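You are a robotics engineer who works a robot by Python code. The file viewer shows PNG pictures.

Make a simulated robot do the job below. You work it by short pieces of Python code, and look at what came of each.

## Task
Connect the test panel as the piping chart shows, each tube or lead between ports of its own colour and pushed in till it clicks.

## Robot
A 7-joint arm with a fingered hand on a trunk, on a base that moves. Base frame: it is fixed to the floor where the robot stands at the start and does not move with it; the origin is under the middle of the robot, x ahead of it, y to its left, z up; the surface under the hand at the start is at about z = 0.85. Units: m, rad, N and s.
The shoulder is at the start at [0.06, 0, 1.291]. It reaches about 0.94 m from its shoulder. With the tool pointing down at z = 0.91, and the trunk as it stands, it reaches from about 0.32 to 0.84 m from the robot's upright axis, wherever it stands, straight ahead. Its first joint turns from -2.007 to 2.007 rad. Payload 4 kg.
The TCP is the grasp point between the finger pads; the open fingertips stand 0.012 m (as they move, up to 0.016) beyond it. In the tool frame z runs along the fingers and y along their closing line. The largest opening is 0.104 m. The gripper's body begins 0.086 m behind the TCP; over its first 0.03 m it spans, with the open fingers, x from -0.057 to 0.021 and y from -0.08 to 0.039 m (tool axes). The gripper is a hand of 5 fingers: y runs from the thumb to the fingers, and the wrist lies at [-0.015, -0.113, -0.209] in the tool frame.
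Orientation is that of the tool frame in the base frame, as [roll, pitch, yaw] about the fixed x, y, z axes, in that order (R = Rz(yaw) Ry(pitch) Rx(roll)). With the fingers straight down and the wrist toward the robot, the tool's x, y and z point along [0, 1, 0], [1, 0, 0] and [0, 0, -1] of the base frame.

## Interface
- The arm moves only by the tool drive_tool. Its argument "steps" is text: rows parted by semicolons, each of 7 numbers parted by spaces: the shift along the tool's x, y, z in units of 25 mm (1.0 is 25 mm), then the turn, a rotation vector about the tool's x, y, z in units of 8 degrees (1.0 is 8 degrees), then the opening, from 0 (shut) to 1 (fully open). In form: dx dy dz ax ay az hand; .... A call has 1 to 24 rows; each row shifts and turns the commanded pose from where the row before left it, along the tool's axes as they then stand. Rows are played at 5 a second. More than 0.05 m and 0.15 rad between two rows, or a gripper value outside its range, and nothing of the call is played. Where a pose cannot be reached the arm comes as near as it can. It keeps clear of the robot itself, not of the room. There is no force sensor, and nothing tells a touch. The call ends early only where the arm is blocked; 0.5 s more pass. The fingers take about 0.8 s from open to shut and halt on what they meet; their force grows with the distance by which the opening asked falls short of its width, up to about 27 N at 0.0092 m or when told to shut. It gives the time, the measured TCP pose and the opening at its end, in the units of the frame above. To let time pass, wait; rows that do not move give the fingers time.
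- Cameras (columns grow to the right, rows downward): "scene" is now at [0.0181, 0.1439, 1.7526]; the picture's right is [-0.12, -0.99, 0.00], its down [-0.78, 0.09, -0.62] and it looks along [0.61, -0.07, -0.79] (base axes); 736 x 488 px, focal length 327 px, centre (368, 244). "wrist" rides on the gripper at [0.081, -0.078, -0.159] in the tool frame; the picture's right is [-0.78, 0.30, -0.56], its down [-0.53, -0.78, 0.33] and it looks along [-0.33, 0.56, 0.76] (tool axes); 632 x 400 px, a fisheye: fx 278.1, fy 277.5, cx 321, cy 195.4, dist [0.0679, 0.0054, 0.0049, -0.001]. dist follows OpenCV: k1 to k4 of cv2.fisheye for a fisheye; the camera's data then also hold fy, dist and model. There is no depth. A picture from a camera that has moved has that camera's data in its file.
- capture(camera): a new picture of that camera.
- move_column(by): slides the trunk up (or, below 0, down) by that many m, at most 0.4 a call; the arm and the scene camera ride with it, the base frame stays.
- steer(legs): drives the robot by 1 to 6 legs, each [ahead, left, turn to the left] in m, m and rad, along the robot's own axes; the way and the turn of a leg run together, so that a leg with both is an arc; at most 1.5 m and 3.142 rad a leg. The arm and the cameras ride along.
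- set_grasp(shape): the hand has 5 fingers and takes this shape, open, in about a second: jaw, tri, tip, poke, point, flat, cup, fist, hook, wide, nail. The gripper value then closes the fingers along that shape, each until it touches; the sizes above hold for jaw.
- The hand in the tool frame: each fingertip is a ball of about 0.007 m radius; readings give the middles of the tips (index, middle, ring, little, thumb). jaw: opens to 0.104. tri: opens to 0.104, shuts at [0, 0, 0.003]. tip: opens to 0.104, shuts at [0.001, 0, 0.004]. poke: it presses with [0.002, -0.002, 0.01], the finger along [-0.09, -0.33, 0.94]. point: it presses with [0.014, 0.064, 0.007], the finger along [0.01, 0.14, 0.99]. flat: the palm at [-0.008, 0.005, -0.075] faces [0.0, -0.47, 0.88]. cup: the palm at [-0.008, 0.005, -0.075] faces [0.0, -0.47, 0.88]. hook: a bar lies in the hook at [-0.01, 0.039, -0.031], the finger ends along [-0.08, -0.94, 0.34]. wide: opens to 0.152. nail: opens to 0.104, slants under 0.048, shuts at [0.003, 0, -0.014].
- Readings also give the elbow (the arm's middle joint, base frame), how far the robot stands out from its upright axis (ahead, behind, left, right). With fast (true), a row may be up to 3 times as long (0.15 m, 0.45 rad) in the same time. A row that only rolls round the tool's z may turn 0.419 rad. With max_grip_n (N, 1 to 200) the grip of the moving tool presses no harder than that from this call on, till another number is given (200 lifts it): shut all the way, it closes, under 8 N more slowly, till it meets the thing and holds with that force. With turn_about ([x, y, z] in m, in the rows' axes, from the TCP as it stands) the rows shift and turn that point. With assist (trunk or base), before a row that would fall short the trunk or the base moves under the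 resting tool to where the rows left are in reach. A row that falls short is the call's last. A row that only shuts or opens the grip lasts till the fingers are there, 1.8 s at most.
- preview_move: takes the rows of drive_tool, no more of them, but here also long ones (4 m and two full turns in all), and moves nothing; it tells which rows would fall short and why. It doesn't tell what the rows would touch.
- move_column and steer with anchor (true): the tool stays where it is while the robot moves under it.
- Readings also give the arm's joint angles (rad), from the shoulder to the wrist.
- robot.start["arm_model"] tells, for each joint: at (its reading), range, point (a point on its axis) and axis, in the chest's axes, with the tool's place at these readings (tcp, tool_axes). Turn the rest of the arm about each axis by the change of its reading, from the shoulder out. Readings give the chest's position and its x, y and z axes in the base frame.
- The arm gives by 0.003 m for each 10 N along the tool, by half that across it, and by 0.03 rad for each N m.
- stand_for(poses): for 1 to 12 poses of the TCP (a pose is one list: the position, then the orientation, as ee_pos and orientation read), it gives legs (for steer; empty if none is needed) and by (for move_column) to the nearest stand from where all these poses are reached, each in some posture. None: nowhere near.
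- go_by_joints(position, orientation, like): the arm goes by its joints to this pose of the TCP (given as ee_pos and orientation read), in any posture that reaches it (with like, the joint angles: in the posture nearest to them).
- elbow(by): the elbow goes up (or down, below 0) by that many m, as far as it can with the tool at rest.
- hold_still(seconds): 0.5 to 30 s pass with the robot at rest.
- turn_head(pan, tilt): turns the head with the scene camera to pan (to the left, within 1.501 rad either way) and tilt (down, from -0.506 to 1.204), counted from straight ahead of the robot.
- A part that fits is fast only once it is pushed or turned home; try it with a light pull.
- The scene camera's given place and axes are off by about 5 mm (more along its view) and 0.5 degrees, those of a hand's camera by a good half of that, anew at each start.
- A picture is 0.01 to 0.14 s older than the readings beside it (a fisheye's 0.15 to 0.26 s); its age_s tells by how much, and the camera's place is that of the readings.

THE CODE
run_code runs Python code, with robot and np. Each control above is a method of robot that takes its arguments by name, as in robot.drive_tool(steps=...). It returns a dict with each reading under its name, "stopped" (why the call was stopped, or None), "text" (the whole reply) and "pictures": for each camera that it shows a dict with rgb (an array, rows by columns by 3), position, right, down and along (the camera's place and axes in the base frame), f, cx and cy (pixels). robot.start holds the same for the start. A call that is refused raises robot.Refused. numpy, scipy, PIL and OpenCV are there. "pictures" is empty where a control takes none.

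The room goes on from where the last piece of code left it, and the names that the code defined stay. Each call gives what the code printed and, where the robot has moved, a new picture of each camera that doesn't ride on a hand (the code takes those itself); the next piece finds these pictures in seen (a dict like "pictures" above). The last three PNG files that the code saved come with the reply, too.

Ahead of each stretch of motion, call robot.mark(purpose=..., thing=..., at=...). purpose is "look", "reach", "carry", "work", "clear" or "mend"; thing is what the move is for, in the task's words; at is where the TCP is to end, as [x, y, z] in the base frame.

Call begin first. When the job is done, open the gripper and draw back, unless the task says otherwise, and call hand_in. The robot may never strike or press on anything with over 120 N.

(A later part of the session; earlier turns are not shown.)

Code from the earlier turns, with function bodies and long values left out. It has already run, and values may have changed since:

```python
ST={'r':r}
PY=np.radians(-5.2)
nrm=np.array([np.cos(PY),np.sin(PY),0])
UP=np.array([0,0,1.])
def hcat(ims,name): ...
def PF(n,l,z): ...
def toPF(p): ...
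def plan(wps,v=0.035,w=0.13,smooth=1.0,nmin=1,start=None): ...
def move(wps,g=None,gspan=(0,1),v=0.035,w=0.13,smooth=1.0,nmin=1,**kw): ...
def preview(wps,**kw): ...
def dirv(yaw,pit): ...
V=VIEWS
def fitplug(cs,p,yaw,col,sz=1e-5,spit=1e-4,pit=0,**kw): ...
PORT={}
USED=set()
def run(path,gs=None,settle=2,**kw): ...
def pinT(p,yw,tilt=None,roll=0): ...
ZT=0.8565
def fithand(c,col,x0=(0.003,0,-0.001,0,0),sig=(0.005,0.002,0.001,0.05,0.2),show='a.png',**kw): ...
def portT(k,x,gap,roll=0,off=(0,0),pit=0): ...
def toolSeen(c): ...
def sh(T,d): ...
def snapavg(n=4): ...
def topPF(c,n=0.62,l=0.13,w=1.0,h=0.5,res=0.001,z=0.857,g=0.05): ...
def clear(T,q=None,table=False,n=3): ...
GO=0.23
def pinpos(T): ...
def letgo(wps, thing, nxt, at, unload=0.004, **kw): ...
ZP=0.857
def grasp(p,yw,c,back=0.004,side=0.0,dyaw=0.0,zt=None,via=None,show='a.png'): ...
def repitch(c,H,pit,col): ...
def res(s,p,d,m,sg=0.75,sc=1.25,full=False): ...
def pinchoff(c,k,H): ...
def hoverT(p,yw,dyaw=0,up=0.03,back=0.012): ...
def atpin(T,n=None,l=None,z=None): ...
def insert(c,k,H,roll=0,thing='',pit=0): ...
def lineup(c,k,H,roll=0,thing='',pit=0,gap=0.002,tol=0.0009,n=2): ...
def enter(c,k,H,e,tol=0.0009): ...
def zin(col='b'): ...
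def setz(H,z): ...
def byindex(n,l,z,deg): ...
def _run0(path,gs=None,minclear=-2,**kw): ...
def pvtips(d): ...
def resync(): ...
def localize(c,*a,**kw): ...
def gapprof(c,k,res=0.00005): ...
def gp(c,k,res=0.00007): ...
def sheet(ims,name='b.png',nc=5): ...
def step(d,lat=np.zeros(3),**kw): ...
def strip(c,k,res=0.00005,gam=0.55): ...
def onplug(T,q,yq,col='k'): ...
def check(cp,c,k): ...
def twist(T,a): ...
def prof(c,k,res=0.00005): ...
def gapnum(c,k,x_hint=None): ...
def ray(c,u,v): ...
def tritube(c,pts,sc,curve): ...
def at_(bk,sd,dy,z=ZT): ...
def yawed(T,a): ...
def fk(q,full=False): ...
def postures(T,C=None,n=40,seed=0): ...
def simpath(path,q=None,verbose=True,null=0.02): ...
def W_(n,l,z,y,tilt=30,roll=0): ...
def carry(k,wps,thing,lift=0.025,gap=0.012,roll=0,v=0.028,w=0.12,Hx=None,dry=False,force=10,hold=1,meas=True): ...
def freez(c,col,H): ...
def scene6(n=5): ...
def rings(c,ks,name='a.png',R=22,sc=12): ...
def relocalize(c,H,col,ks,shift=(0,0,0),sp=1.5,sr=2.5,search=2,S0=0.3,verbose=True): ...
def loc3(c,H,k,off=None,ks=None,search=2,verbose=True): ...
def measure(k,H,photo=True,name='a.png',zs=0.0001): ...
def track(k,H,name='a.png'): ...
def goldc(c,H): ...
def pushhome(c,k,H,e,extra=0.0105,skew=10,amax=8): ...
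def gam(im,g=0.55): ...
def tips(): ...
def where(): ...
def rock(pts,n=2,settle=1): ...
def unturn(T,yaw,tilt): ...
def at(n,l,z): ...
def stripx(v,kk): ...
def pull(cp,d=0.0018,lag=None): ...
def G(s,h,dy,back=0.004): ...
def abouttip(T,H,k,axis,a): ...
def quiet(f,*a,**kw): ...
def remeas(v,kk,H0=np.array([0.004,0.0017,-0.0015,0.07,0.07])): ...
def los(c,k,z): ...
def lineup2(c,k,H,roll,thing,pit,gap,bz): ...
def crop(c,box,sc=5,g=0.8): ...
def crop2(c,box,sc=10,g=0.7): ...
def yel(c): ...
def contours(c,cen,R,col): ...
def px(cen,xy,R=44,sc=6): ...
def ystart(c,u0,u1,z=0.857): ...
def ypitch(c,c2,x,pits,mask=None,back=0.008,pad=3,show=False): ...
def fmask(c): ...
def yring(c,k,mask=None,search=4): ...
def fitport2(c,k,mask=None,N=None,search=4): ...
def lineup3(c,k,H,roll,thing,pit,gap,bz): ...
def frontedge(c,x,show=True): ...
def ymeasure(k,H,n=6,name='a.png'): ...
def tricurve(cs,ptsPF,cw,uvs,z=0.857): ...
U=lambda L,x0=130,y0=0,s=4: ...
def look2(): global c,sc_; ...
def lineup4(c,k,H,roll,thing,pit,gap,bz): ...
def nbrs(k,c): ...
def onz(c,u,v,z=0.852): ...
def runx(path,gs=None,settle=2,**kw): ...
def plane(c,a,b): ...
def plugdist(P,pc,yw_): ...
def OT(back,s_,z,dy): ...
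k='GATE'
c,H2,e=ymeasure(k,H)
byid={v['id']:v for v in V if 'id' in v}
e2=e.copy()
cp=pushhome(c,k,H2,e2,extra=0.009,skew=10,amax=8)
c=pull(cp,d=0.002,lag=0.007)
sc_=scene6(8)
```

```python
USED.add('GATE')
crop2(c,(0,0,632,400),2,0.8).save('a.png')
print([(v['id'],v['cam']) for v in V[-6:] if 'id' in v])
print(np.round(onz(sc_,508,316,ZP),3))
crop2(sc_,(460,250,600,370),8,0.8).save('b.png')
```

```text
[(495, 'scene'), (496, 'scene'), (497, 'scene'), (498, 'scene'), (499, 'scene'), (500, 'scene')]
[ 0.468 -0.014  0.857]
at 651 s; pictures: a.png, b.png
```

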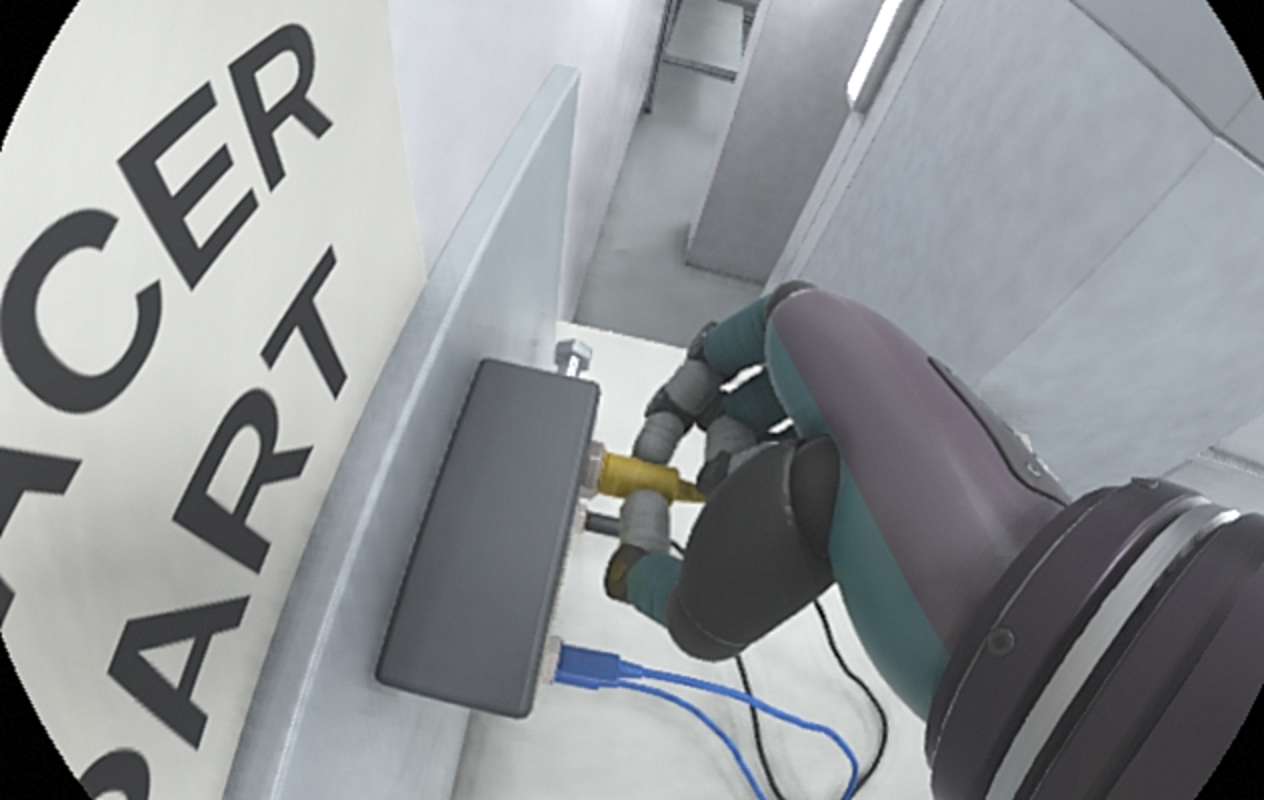

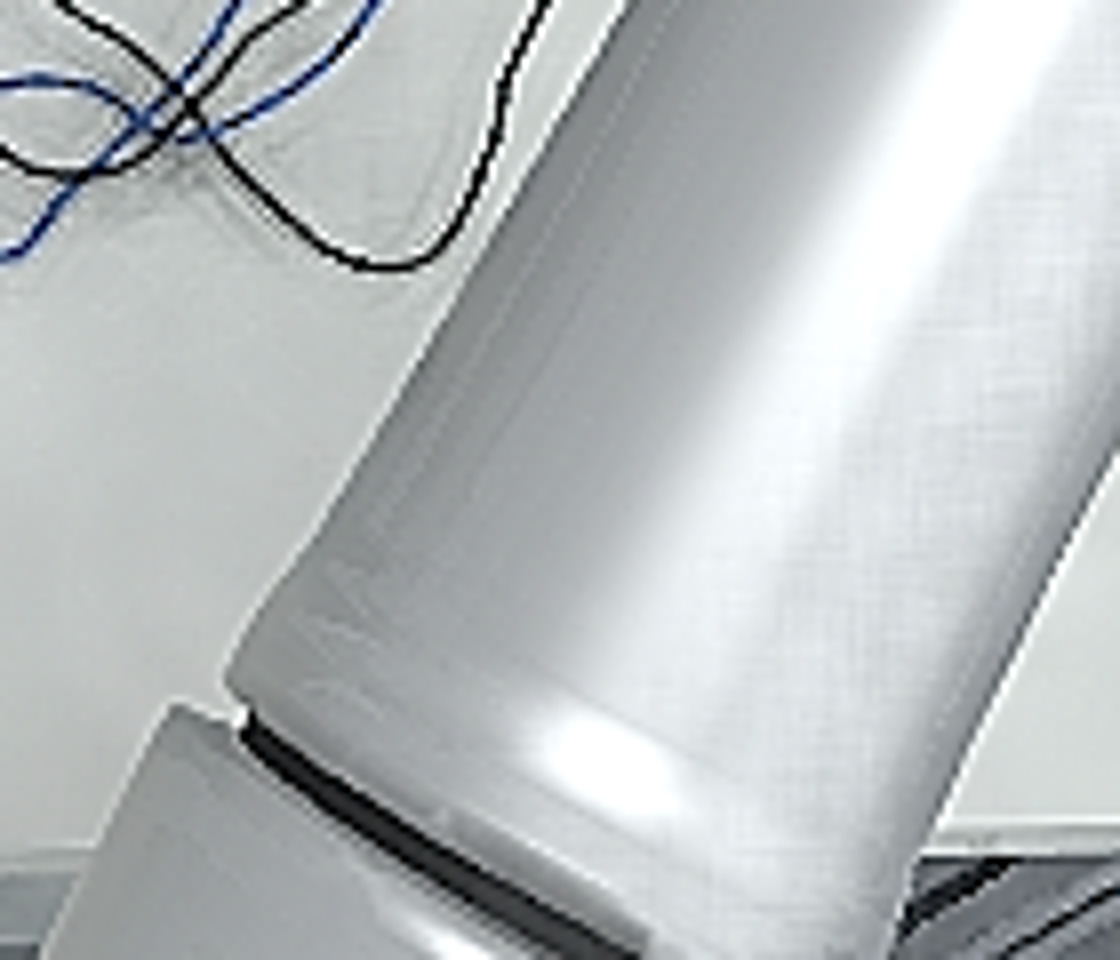

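```python
pre=[sh(ST['cmd'],-0.04*nrm+0.02*UP)]
for Wp in ([W_(0.67,-0.11,1.06,-5,27),W_(0.59,-0.08,0.99,15,27),W_(0.54,-0.065,0.955,45,28)],):
    qs=simpath(plan(pre+Wp+[W_(0.50,-0.06,0.92,85,30),W_(0.485,-0.05,0.887,120,30)],v=0.038,w=0.14),null=0)
```

```text
[ 0.777 -0.121  1.074] [ 0.72  0.92  0.47  1.22  1.83 -0.89 -0.9 ] dq 0.06 err 0.0000 [(20, 'plugGATE', 'iDIP')]
[ 0.746 -0.119  1.079] [ 0.77  0.83  0.46  1.36  1.81 -0.84 -0.84] dq 0.15 err 0.0000 [(35, 'plugGATE', 'tIP')]
[ 0.71  -0.115  1.073] [ 0.81  0.76  0.44  1.52  1.75 -0.75 -0.75] dq 0.16 err 0.0000 [(65, 'plugGATE', 'tIP')]
[ 0.677 -0.109  1.059] [ 0.84  0.69  0.41  1.68  1.63 -0.65 -0.63] dq 0.16 err 0.0000 [(96, 'plugGATE', 'iDIP')]
[ 0.647 -0.101  1.039] [ 0.86  0.66  0.36  1.82  1.43 -0.53 -0.48] dq 0.20 err 0.0000 [(124, 'plugGATE', 'iDIP')]
[ 0.62  -0.091  1.016] [ 0.92  0.66  0.35  1.93  1.09 -0.44 -0.24] dq 0.34 err 0.0000 [(151, 'plugGATE', 'iDIP')]
[ 0.596 -0.082  0.996] [ 1.05  0.69  0.42  2.02  0.72 -0.43 -0.06] dq 0.36 err 0.0000 [(169, 'plugPUSHb', 'iPIP')]
[ 0.578 -0.077  0.982] [ 1.21  0.73  0.51  2.06  0.44 -0.42  0.01] dq 0.29 err 0.0000 [(179, 'plugPUSHb', 'iPIP')]
[ 0.565 -0.073  0.972] [ 1.36  0.79  0.6   2.08  0.2  -0.37  0.01] dq 0.24 err 0.0000 [(187, 'plugPUSHb', 'iPIP')]
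[ 0.552 -0.069  0.963] [ 1.5   0.86  0.68  2.07 -0.01 -0.31 -0.02] dq 0.21 err 0.0000 [(195, 'plugPUSHa', 'iPIP')]
[ 0.54  -0.066  0.955] [ 1.63  0.95  0.76  2.05 -0.18 -0.2  -0.07] dq 0.18 err 0.0000 [(200, 'plugPUSHa', 'iPIP')]
[ 0.531 -0.064  0.947] [ 1.74  1.04  0.84  2.01 -0.33 -0.07 -0.13] dq 0.15 err 0.0000 [(203, 'plugPUSHa', 'iPIP')]
[ 0.523 -0.063  0.94 ] [ 1.82  1.15  0.93  1.95 -0.44  0.09 -0.22] dq 0.16 err 0.0000 [(207, 'plugPUSHa', 'iPIP')]
[ 0.515 -0.062  0.933] [ 1.88  1.25  1.    1.89 -0.51  0.26 -0.32] dq 0.17 err 0.0000 [(205, 'partition', 'elbow')]
[ 0.507 -0.061  0.927] [ 1.91  1.34  1.05  1.82 -0.55  0.42 -0.43] dq 0.17 err 0.0000 [(188, 'partition', 'w3')]
[ 0.501 -0.06   0.919] [ 1.92  1.41  1.09  1.75 -0.57  0.58 -0.54] dq 0.15 err 0.0000 [(171, 'partition', 'w3')]
[ 0.496 -0.058  0.912] [ 1.89  1.47  1.12  1.68 -0.59  0.72 -0.65] dq 0.14 err 0.0000 [(157, 'partition', 'w3')]
[ 0.493 -0.056  0.905] [ 1.86  1.51  1.13  1.61 -0.6   0.85 -0.74] dq 0.13 err 0.0000 [(145, 'partition', 'w3')]
[ 0.49  -0.053  0.897] [ 1.82  1.54  1.14  1.54 -0.61  0.96 -0.84] dq 0.12 err 0.0000 [(137, 'partition', 'w3')]
[ 0.487 -0.051  0.89 ] [ 1.77  1.56  1.15  1.48 -0.62  1.07 -0.92] dq 0.10 err 0.0000 [(131, 'partition', 'w3')]
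[ 0.485 -0.05   0.887] [ 1.75  1.57  1.15  1.45 -0.62  1.11 -0.97] dq 0.05 err 0.0000 [(130, 'partition', 'w3')]
at 651 s; pictures: none, as the robot has not moved
```

```python
Wp=[W_(0.67,-0.105,1.065,-5,27),W_(0.59,-0.075,0.995,15,27),W_(0.54,-0.06,0.955,45,28)]
r=letgo(Wp,'yellow lead plug in GATE','yellow lead plug for S1',PF(0.475,-0.03,ZP),up=0.02,back=0.04,unload=0.002,w=0.14,v=0.038,g=GO)
c=snapavg(4);crop2(c,(0,0,632,400),2,0.8).save('a.png')
sc_=scene6();topPF(sc_,n=0.6,l=-0.05,w=0.6,h=0.5,res=0.0005).save('b.png')
```

```text
clear [(20, 'plugGATE', 'iDIP', 0), (21, 'GATE', 'tIP', 0), (33, 'chart', 'cam', 0)] 12
t 652.6 tcp [ 0.7844 -0.1902  1.0528] err mm [-0.4 -0.2 -0.2] deg [-0.25 -0.18 -0.17] open 0.0218 q [ 0.7   0.97  0.47  1.14  1.83 -0.91 -0.91] stopped None
t 655.5 tcp [ 0.5362 -0.1029  0.9412] err mm [-0.7  0.3 -0.5] deg [-0.32 -0.29  0.01] open 0.0236 q [ 1.62  0.94  0.76  2.08 -0.12 -0.25 -0.11] stopped None
at 656 s; pictures: scene, a.png, b.png
```

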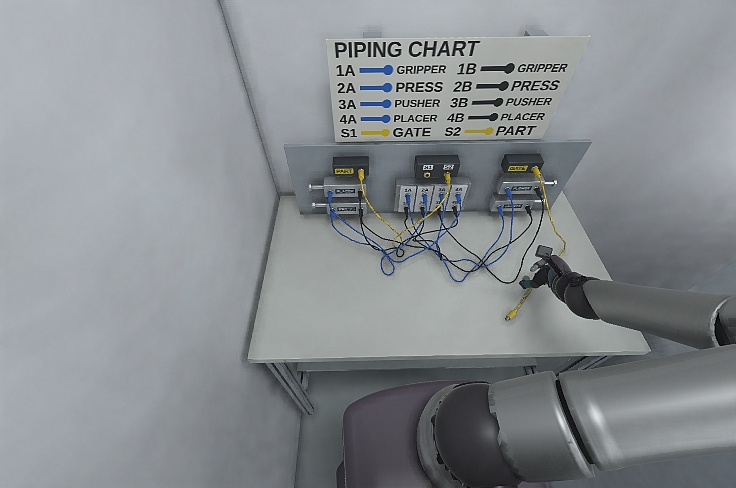

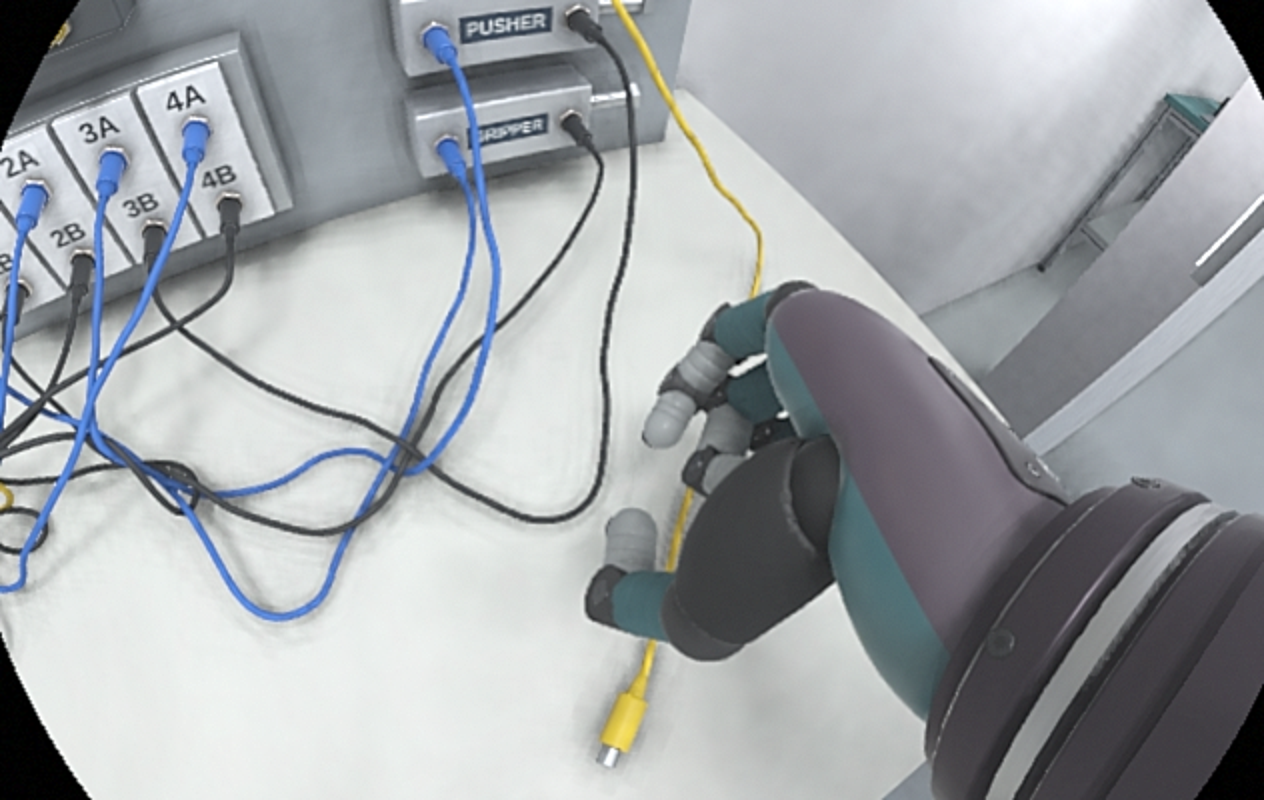

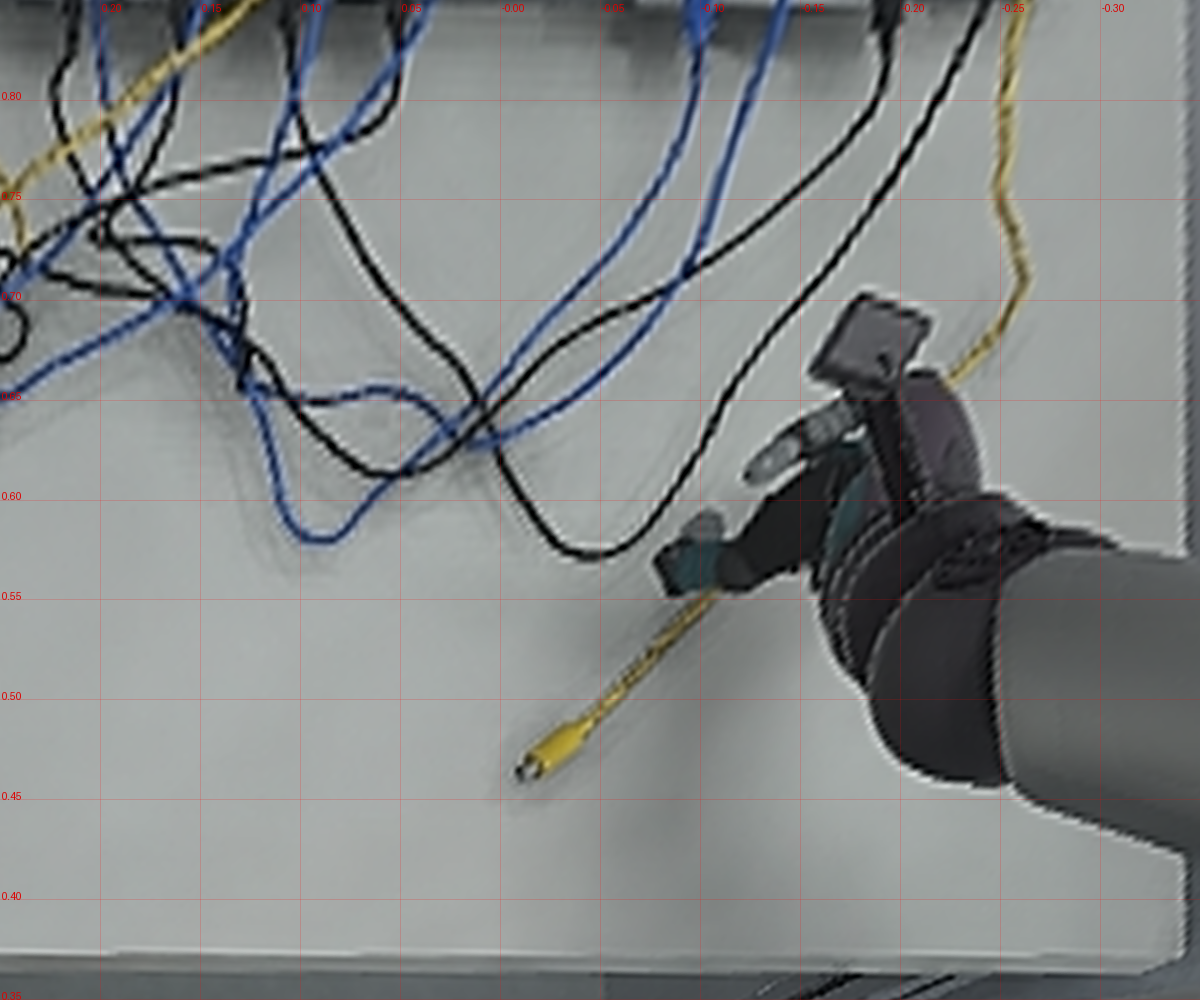

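```python
a=PF(*onz(c,617/2,745/2,ZP));b_=PF(*onz(c,632/2,697/2,ZP));p=(a+b_)/2;yw=np.arctan2(*(a-b_)[[1,0]])
p,yw,_=fitplug([c],p,yw,'y',gates=(6,4,3,2,1.2));print(np.round(toPF(p),4),np.degrees(yw-PY))
Th=hoverT(p,yw,np.radians(-2),0.03,0.015)
Wp=[W_(0.505,-0.05,0.925,85,30),Th]
print(preview(Wp));qs=simpath(plan(Wp,v=0.035,w=0.14),null=0)
Hx=np.array([0.0055,0.0005,-0.0008,np.radians(3),np.radians(6)])
for rl in (0,-8,-12,-16):print(rl,clear(portT('S1',Hx,-0.012,roll=np.radians(rl))),clear(yawed(portT('S1',Hx,-0.012,roll=np.radians(rl)),np.radians(-6))))
print({k_:np.round(toPF(PORT[k_]),4).tolist() for k_ in ('S1','S2','1A','2A','3A')})
```

```text
plug [ 0.4702 -0.0676  0.857 ] yaw 124.9 pitch -0.0 sd mm [0.1  0.12 0.01] deg [0.5 0. ] [(0, 148)]
[ 0.4743 -0.0272  0.857 ] 129.79237107273556
every row is in reach
fingertips at the last pose, as now bent (base frame): [[0.496, -0.071, 0.885], [0.492, -0.107, 0.909], [0.499, -0.123, 0.908], [0.506, -0.136, 0.908], [0.465, -0.094, 0.887]]
[ 0.537 -0.059  0.952] [ 1.66  0.97  0.79  2.06 -0.18 -0.18 -0.13] dq 0.07 err 0.0000 [(200, 'plugPUSHa', 'iPIP')]
[ 0.531 -0.058  0.947] [ 1.74  1.05  0.86  2.01 -0.29 -0.06 -0.19] dq 0.12 err 0.0000 [(202, 'plugPUSHa', 'iPIP')]
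[ 0.524 -0.056  0.941] [ 1.81  1.14  0.93  1.96 -0.39  0.1  -0.27] dq 0.15 err 0.0000 [(204, 'plugPUSHa', 'iPIP')]
[ 0.517 -0.054  0.936] [ 1.86  1.23  0.99  1.9  -0.46  0.25 -0.36] dq 0.16 err 0.0000 [(205, 'partition', 'elbow')]
[ 0.511 -0.052  0.93 ] [ 1.89  1.31  1.04  1.84 -0.5   0.41 -0.46] dq 0.16 err 0.0000 [(194, 'partition', 'w3')]
[ 0.505 -0.05   0.924] [ 1.89  1.38  1.07  1.77 -0.52  0.56 -0.56] dq 0.15 err 0.0000 [(178, 'partition', 'w3')]
[ 0.501 -0.048  0.917] [ 1.87  1.43  1.1   1.7  -0.54  0.69 -0.66] dq 0.14 err 0.0000 [(165, 'partition', 'w3')]
[ 0.498 -0.047  0.91 ] [ 1.83  1.47  1.11  1.63 -0.55  0.82 -0.75] dq 0.13 err 0.0000 [(153, 'partition', 'w3')]
[ 0.494 -0.046  0.903] [ 1.79  1.5   1.12  1.56 -0.56  0.94 -0.85] dq 0.12 err 0.0000 [(144, 'partition', 'w3')]
[ 0.491 -0.044  0.896] [ 1.75  1.53  1.13  1.5  -0.58  1.05 -0.93] dq 0.11 err 0.0000 [(138, 'partition', 'w3')]
[ 0.488 -0.043  0.89 ] [ 1.7   1.55  1.13  1.44 -0.59  1.14 -1.01] dq 0.09 err 0.0000 [(134, 'partition', 'w3')]
[ 0.486 -0.042  0.887] [ 1.68  1.56  1.13  1.41 -0.6   1.19 -1.05] dq 0.04 err 0.0000 [(134, 'partition', 'w3')]
0 [(7, 'plugS2', 'iPIP'), (11, 'S', 'tIP'), (24, 'chart', 'cam')] [(7, 'plugS2', 'iPIP'), (8, 'S', 'tIP'), (15, 'chart', 'cam')]
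-8 [(12, 'S', 'tIP'), (14, 'plugS2', 'iPIP'), (24, 'chart', 'cam')] [(8, 'S', 'tIP'), (12, 'chart', 'cam'), (14, 'plugS2', 'iPIP')]
-12 [(12, 'S', 'tIP'), (16, 'plugS2', 'iDIP'), (24, 'chart', 'cam')] [(8, 'S', 'tIP'), (11, 'chart', 'cam'), (17, 'plugS2', 'iDIP')]
-16 [(12, 'S', 'tIP'), (18, 'plugS2', 'iDIP'), (24, 'chart', 'cam')] [(8, 'S', 'tIP'), (10, 'chart', 'cam'), (18, 'plugS2', 'iDIP')]
{'S1': [0.8092, 0.1765, 1.0497], 'S2': [0.8093, 0.1206, 1.0497], '1A': [0.8095, 0.2236, 0.9701], '2A': [0.8095, 0.1736, 0.9702], '3A': [0.8095, 0.1236, 0.9702]}
at 656 s; pictures: scene, a.png
```

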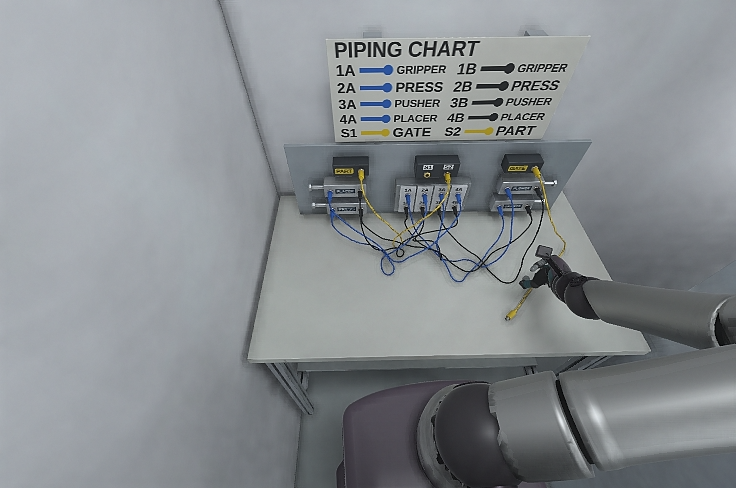

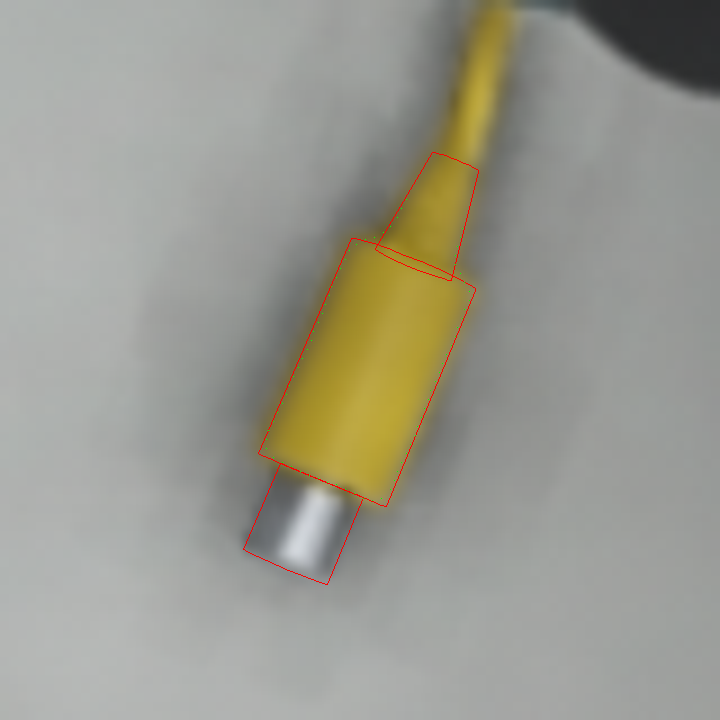

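```python
robot.mark(purpose='reach',thing='yellow lead plug for S1',at=pinT(p,yw)[:3,3].tolist())
move(Wp,v=0.035,w=0.14)
c=snapavg(3);p,yw,_=fitplug([c],p,yw,'y',gates=(8,6,3,2,1.2));print(np.round(toPF(p),4),np.degrees(yw-PY))
crop2(c,(0,0,632,400),2,0.8).save('b.png')
```

```text
t 658.9 tcp [ 0.478  -0.079   0.8738] err mm [-0.6 -0.5  0.4] deg [-0.29 -0.03 -0.03] open 0.0236 q [ 1.67  1.53  1.1   1.42 -0.56  1.17 -1.08] stopped None
plug [ 0.4723 -0.0671  0.857 ] yaw 123.9 pitch -0.0 sd mm [0.08 0.1  0.01] deg [0.5 0. ] [(0, 162)]
[ 0.4763 -0.0265  0.857 ] 128.83463024258094
at 659 s; pictures: scene, a.png, b.png
```

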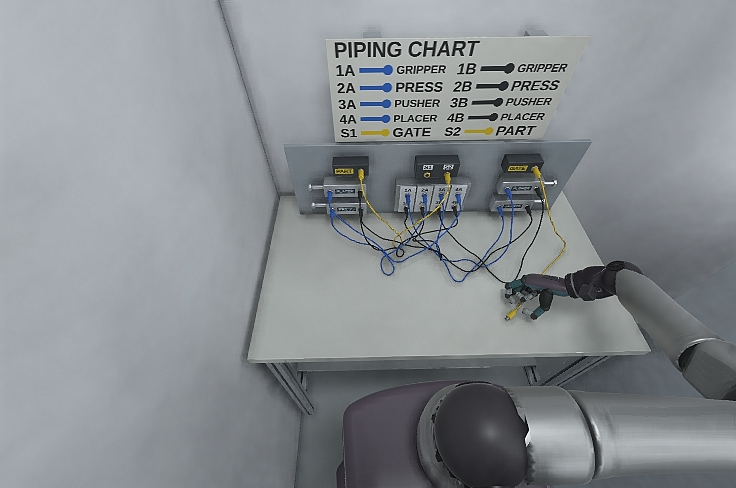

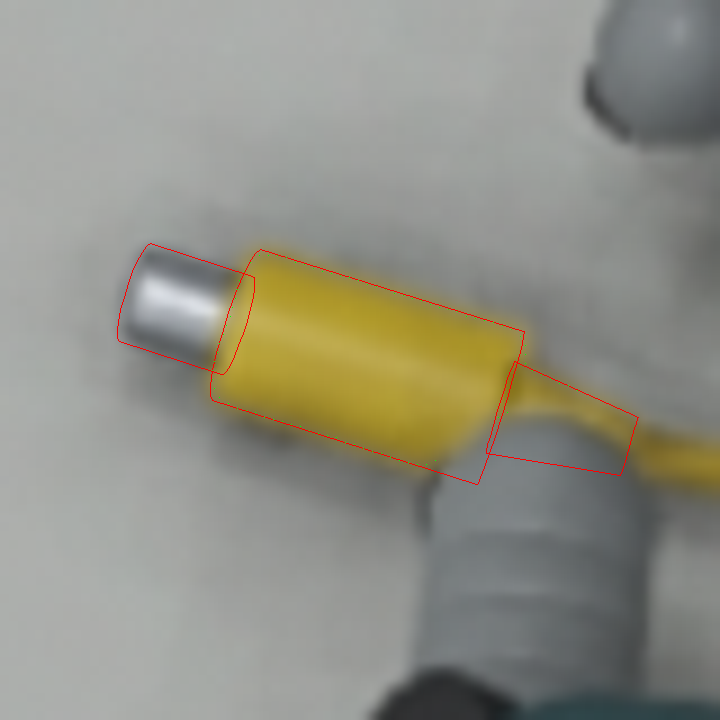

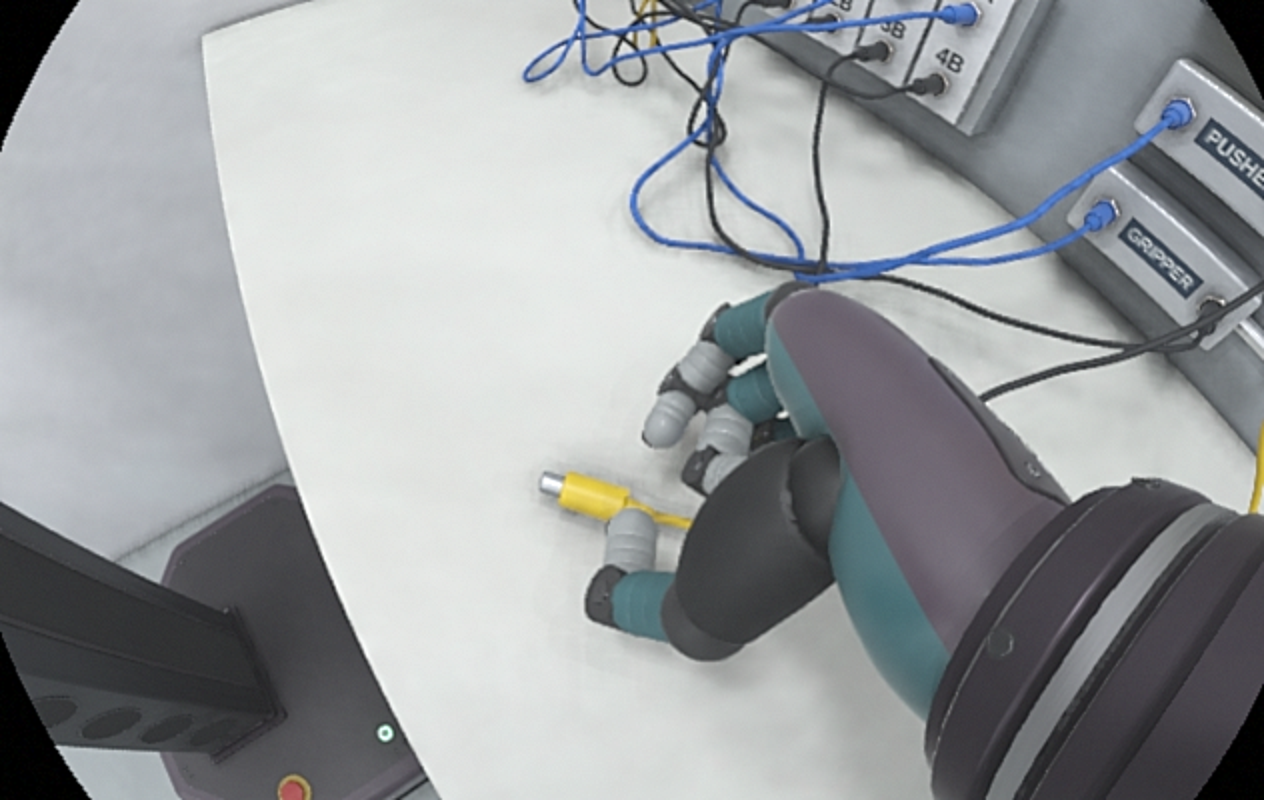

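```python
Tg,c1=grasp(p,yw,c,back=0.0055,dyaw=np.radians(-2),side=0.001,zt=ZT-0.0008,show='b.png')
p2,yw2,_=fitplug([c1],p,yw,'y',gates=(6,3,2,1.2));Ts=toolSeen(c1);d_=pinpos(Ts)-p2;print('pinch rel plug',np.round([d_@dirv(yw2,0)*1e3,d_@dirv(yw2+np.pi/2,0)*1e3,d_[2]*1e3],1),np.degrees(yw2-PY))
```

```text
clear [(136, 'partition', 'w3', 0), (219, 'plugGRIPa', 'p2', 0), (226, 'plugGRIPb', 'p2', 0)]
t 660.4 tcp [ 0.4716 -0.0659  0.8446] err mm [-0.4  1.   2. ] deg [0.01 0.03 0.07] open 0.0239 q [ 1.68  1.58  1.05  1.44 -0.58  1.11 -1.09] stopped None
pinch z 0.8577 [0.0026, 0.019, -0.014] [0.0025, -0.0198, -0.0149]
plug [ 0.4702 -0.0702  0.857 ] yaw 124.0 pitch 0.0 sd mm [0.06 0.08 0.01] deg [0.3 0. ] [(0, 217)]
pinch rel plug [-5.1 -2.9 -0.5] 128.89750748155942
at 660 s; pictures: scene, b.png, a.png
```

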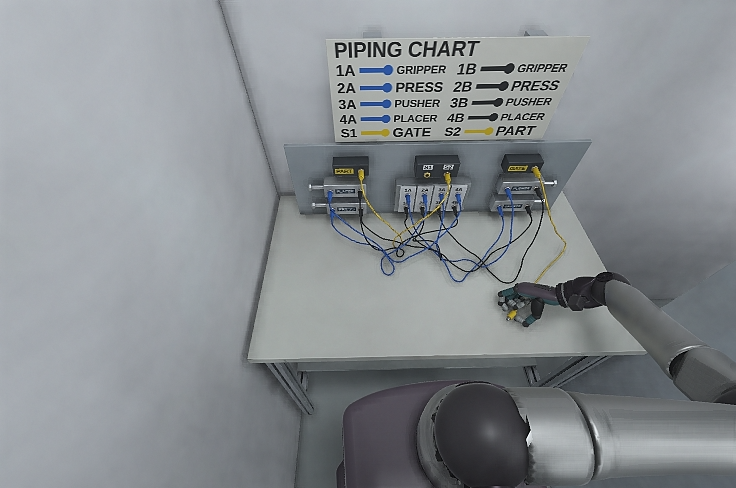

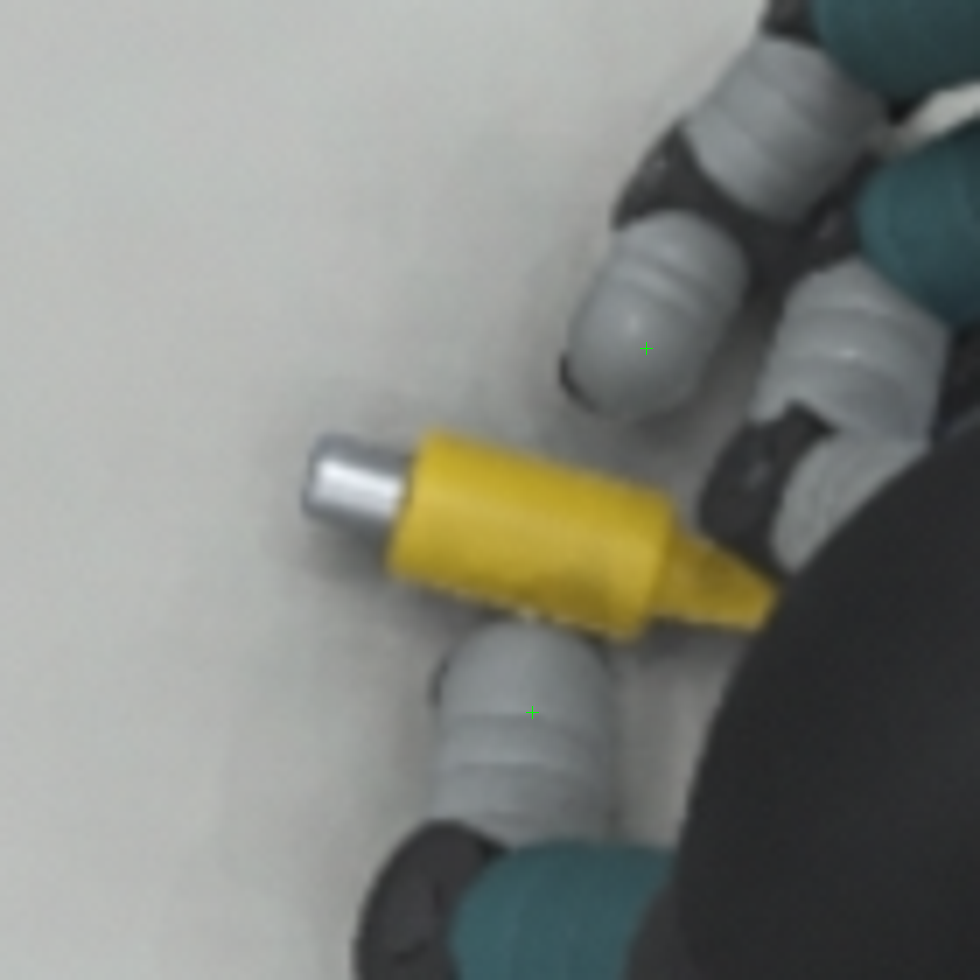

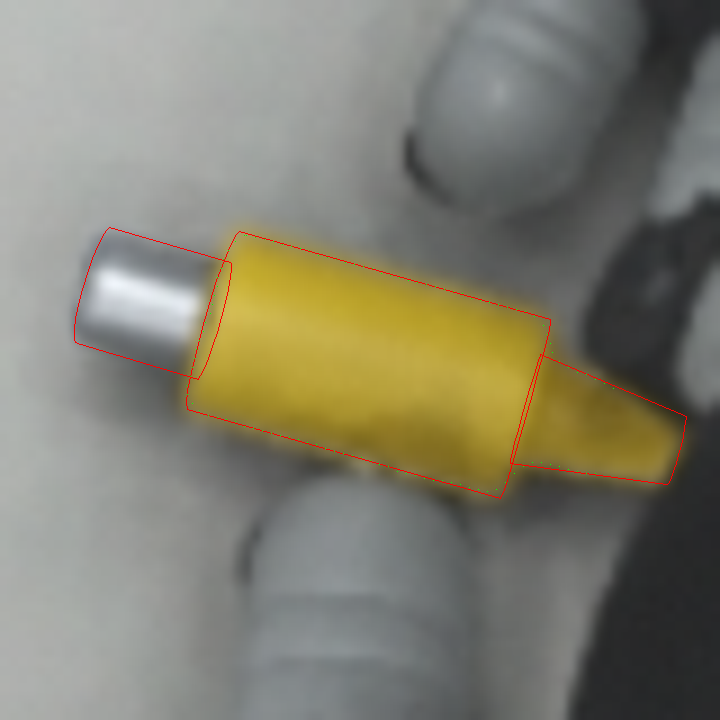

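```python
T1=sh(ST['cmd'],0.002*dirv(yw+np.pi/2,0)-0.0005*dirv(yw,0))
run([T1,T1],[GO,0.0],settle=0,max_grip_n=5)
c=snapavg(3);crop2(c,(210,160,400,320),5,0.8).save('b.png')
k='S1';ROLL=np.radians(-9);ST.pop('seenoff',None)
x=fithand(c,'y',x0=np.array([0.005,0.001,-0.0008,np.radians(2),0]),sig=(0.005,0.003,0.0001,0.2,0.02),show=None,gates=(8,6,3,2,1.2))
H=np.array([0.0055,0.001,-0.0008,np.radians(5),np.radians(6)])
for WP in ([(W_(0,0,0,80,30),0.50,-0.01,0.925),(W_(0,0,0,30,30),0.55,0.04,0.98),(W_(0,0,0,0,28,-4),0.62,0.12,1.05),(W_(0,0,0,-4,25,-9),0.70,0.175,1.075)],
           [(W_(0,0,0,75,30),0.51,-0.01,0.92),(W_(0,0,0,20,30),0.57,0.04,0.98),(W_(0,0,0,0,28,-4),0.65,0.12,1.06),(W_(0,0,0,-4,25,-9),0.71,0.175,1.07)]):
    path=carry(k,WP,'',lift=0.025,Hx=H,roll=ROLL,w=0.13,dry=True)
    for nl in (0,):
        qs=np.array(simpath(path,null=nl,verbose=False));print(np.round(np.abs(np.diff(qs,axis=0)).max(1),2),np.round(qs[-1],2),np.round(qs[:,5],2))
```

```text
t 661.4 tcp [ 0.4709 -0.0681  0.8433] err mm [0.2 0.3 0.7] deg [ 0.06 -0.05  0.07] open 0.0122 q [ 1.68  1.57  1.05  1.44 -0.58  1.11 -1.09] stopped None
in hand mm [ 5.3 -0.2 -0.8] yaw,pitch [-1.2  0.1] sd [0.1 0.1 0.1] [0.6 1.1] tip [25.7 -0.7 -0.8] [(0, 179)] tips [[2.2, -12.4, 0.4], [0.2, 13.9, 0.6]]
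end clear [(6, 'S', 'tIP'), (15, 'plugS2', 'iPIP'), (17, 'chart', 'cam')]
[(17, 'plugS2', 'iDIP', 27), (34, 'S', 'tIP', 27), (45, 'chart', 'cam', 27)] 28
every row is in reach

[0.02 0.02 0.05 0.1  0.12 0.13 0.13 0.14 0.15 0.17 0.17 0.16 0.15 0.17 0.19 0.23 0.27 0.28 0.24 0.17 0.11 0.11 0.11 0.11 0.11 0.1  0.05] [ 0.31  0.99  0.72  1.4   1.57 -1.44 -0.42] [ 1.11  1.12  1.12  1.08  0.97  0.86  0.73  0.59  0.45  0.3   0.13 -0.04 -0.21 -0.36 -0.49 -0.6  -0.7  -0.78 -0.87 -0.98 -1.1  -1.21 -1.29 -1.36
 -1.41 -1.43 -1.44 -1.44]
end clear [(6, 'S', 'tIP'), (15, 'plugS2', 'iPIP'), (17, 'chart', 'cam')]
[(17, 'plugS2', 'iDIP', 28), (34, 'S', 'tIP', 28), (45, 'chart', 'cam', 28)] 29
every row is in reach

[0.02 0.02 0.05 0.1  0.12 0.13 0.13 0.14 0.15 0.16 0.17 0.16 0.15 0.16 0.18 0.2  0.21 0.21 0.21 0.18 0.15 0.11 0.1  0.11 0.11 0.11 0.1  0.05] [ 0.32  0.99  0.73  1.4   1.57 -1.44 -0.42] [ 1.11  1.12  1.12  1.08  0.98  0.86  0.73  0.6   0.46  0.31  0.14 -0.03 -0.19 -0.34 -0.47 -0.59 -0.68 -0.76 -0.82 -0.88 -0.95 -1.04 -1.14 -1.24
 -1.33 -1.4  -1.43 -1.44 -1.44]
at 661 s; pictures: scene, b.png
```

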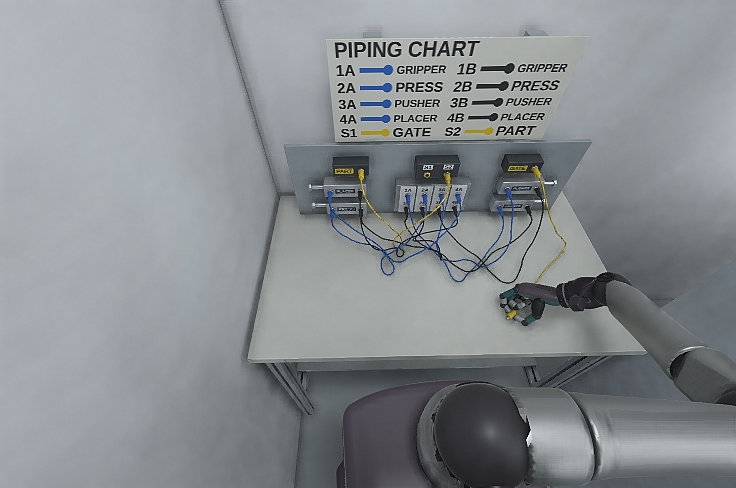

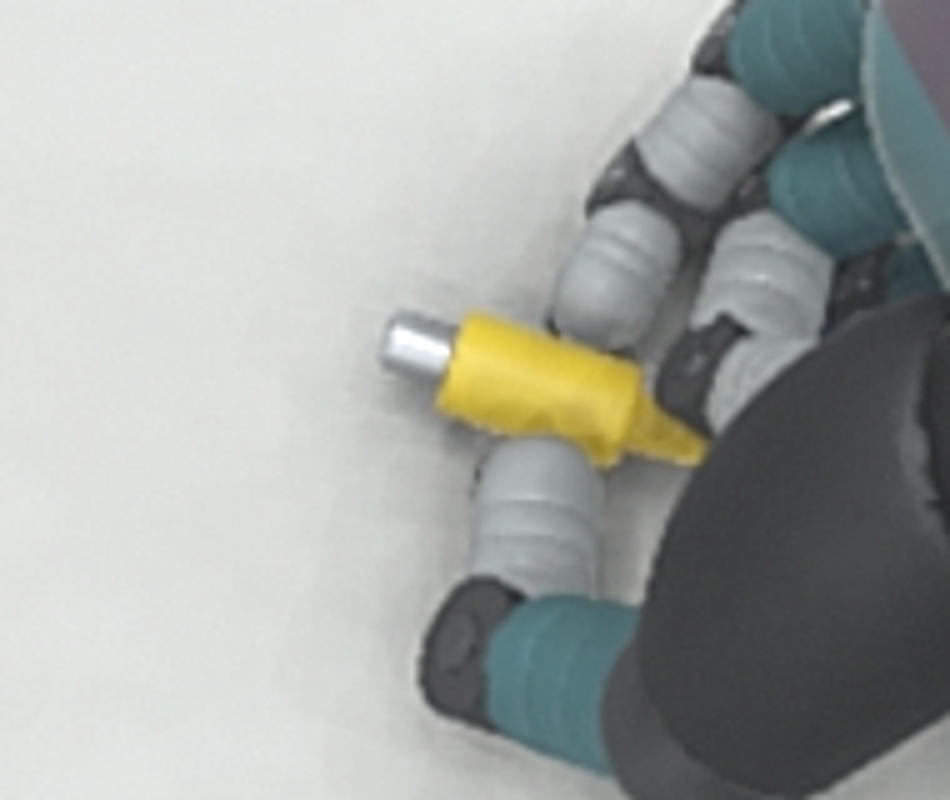

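```python
WP=[(W_(0,0,0,80,30),0.50,-0.015,0.93),(W_(0,0,0,28,30),0.555,0.03,0.99),(W_(0,0,0,0,28,-4),0.63,0.115,1.06),(W_(0,0,0,-4,25,-9),0.705,0.175,1.075)]
carry(k,WP,'yellow lead plug for S1',lift=0.025,Hx=H,roll=ROLL,w=0.13,force=12,hold=2,meas=False)
c=snapavg(3);x=fithand(c,'y',x0=H,sig=(0.005,0.003,0.0001,0.2,0.1),show=None,gates=(8,6,3,2,1.2));x[2]=H[2]
crop2(c,(0,0,632,400),2,0.8).save('c.png')
c,H,e=ymeasure(k,x)
```

```text
end clear [(6, 'S', 'tIP'), (15, 'plugS2', 'iPIP'), (17, 'chart', 'cam')]
[(17, 'plugS2', 'iDIP', 28), (34, 'S', 'tIP', 28), (45, 'chart', 'cam', 28)] 29
every row is in reach

t 669.3 tcp [0.7843 0.1063 1.0367] err mm [-2.3  0.1 -1.2] deg [-0.24  0.01 -0.19] open 0.0075 q [ 0.31  0.98  0.7   1.41  1.58 -1.43 -0.41] stopped None
in hand mm [ 6.1  0.3 -0.8] yaw,pitch [4.5 5.4] sd [0.1 0.1 0.1] [1.5 2.9] tip [26.4  1.8  1.1] [(0, 173)] tips [[2.6, -11.4, -0.6], [-0.1, 12.1, 0.5]]
in hand mm [ 5.9  0.2 -0.8] yaw,pitch [5.5 7.6] sd [0.1 0.1 0.1] [0.5 0.2] tip [26.1  2.2  1.9] [(0, 171)] tips [[2.6, -11.4, -0.6], [-0.1, 12.1, 0.5]]
sag 0.23 pitch 7.6
loc [-0.6  0.1 -0.1 -0.2 -1.1  0.1] {'S1': ([-0.0, 0.0], 0.19)}
tip rel. port (n,l,z) mm [-13.2   0.9  -0. ] dir yaw,pitch [0.7 1.5] seen-cmd [-1.5  1.4 -0.7] [-0.16 -0.03 -0.04]
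('read', [-40.7, -0.4, 0.2], 'cmd', [-38.4, -0.3, 1.4], 'tips', [[2.6, -11.4, -0.6], [-0.1, 12.1, 0.5]])
at 671 s; pictures: scene, c.png, a.png, b.png
```

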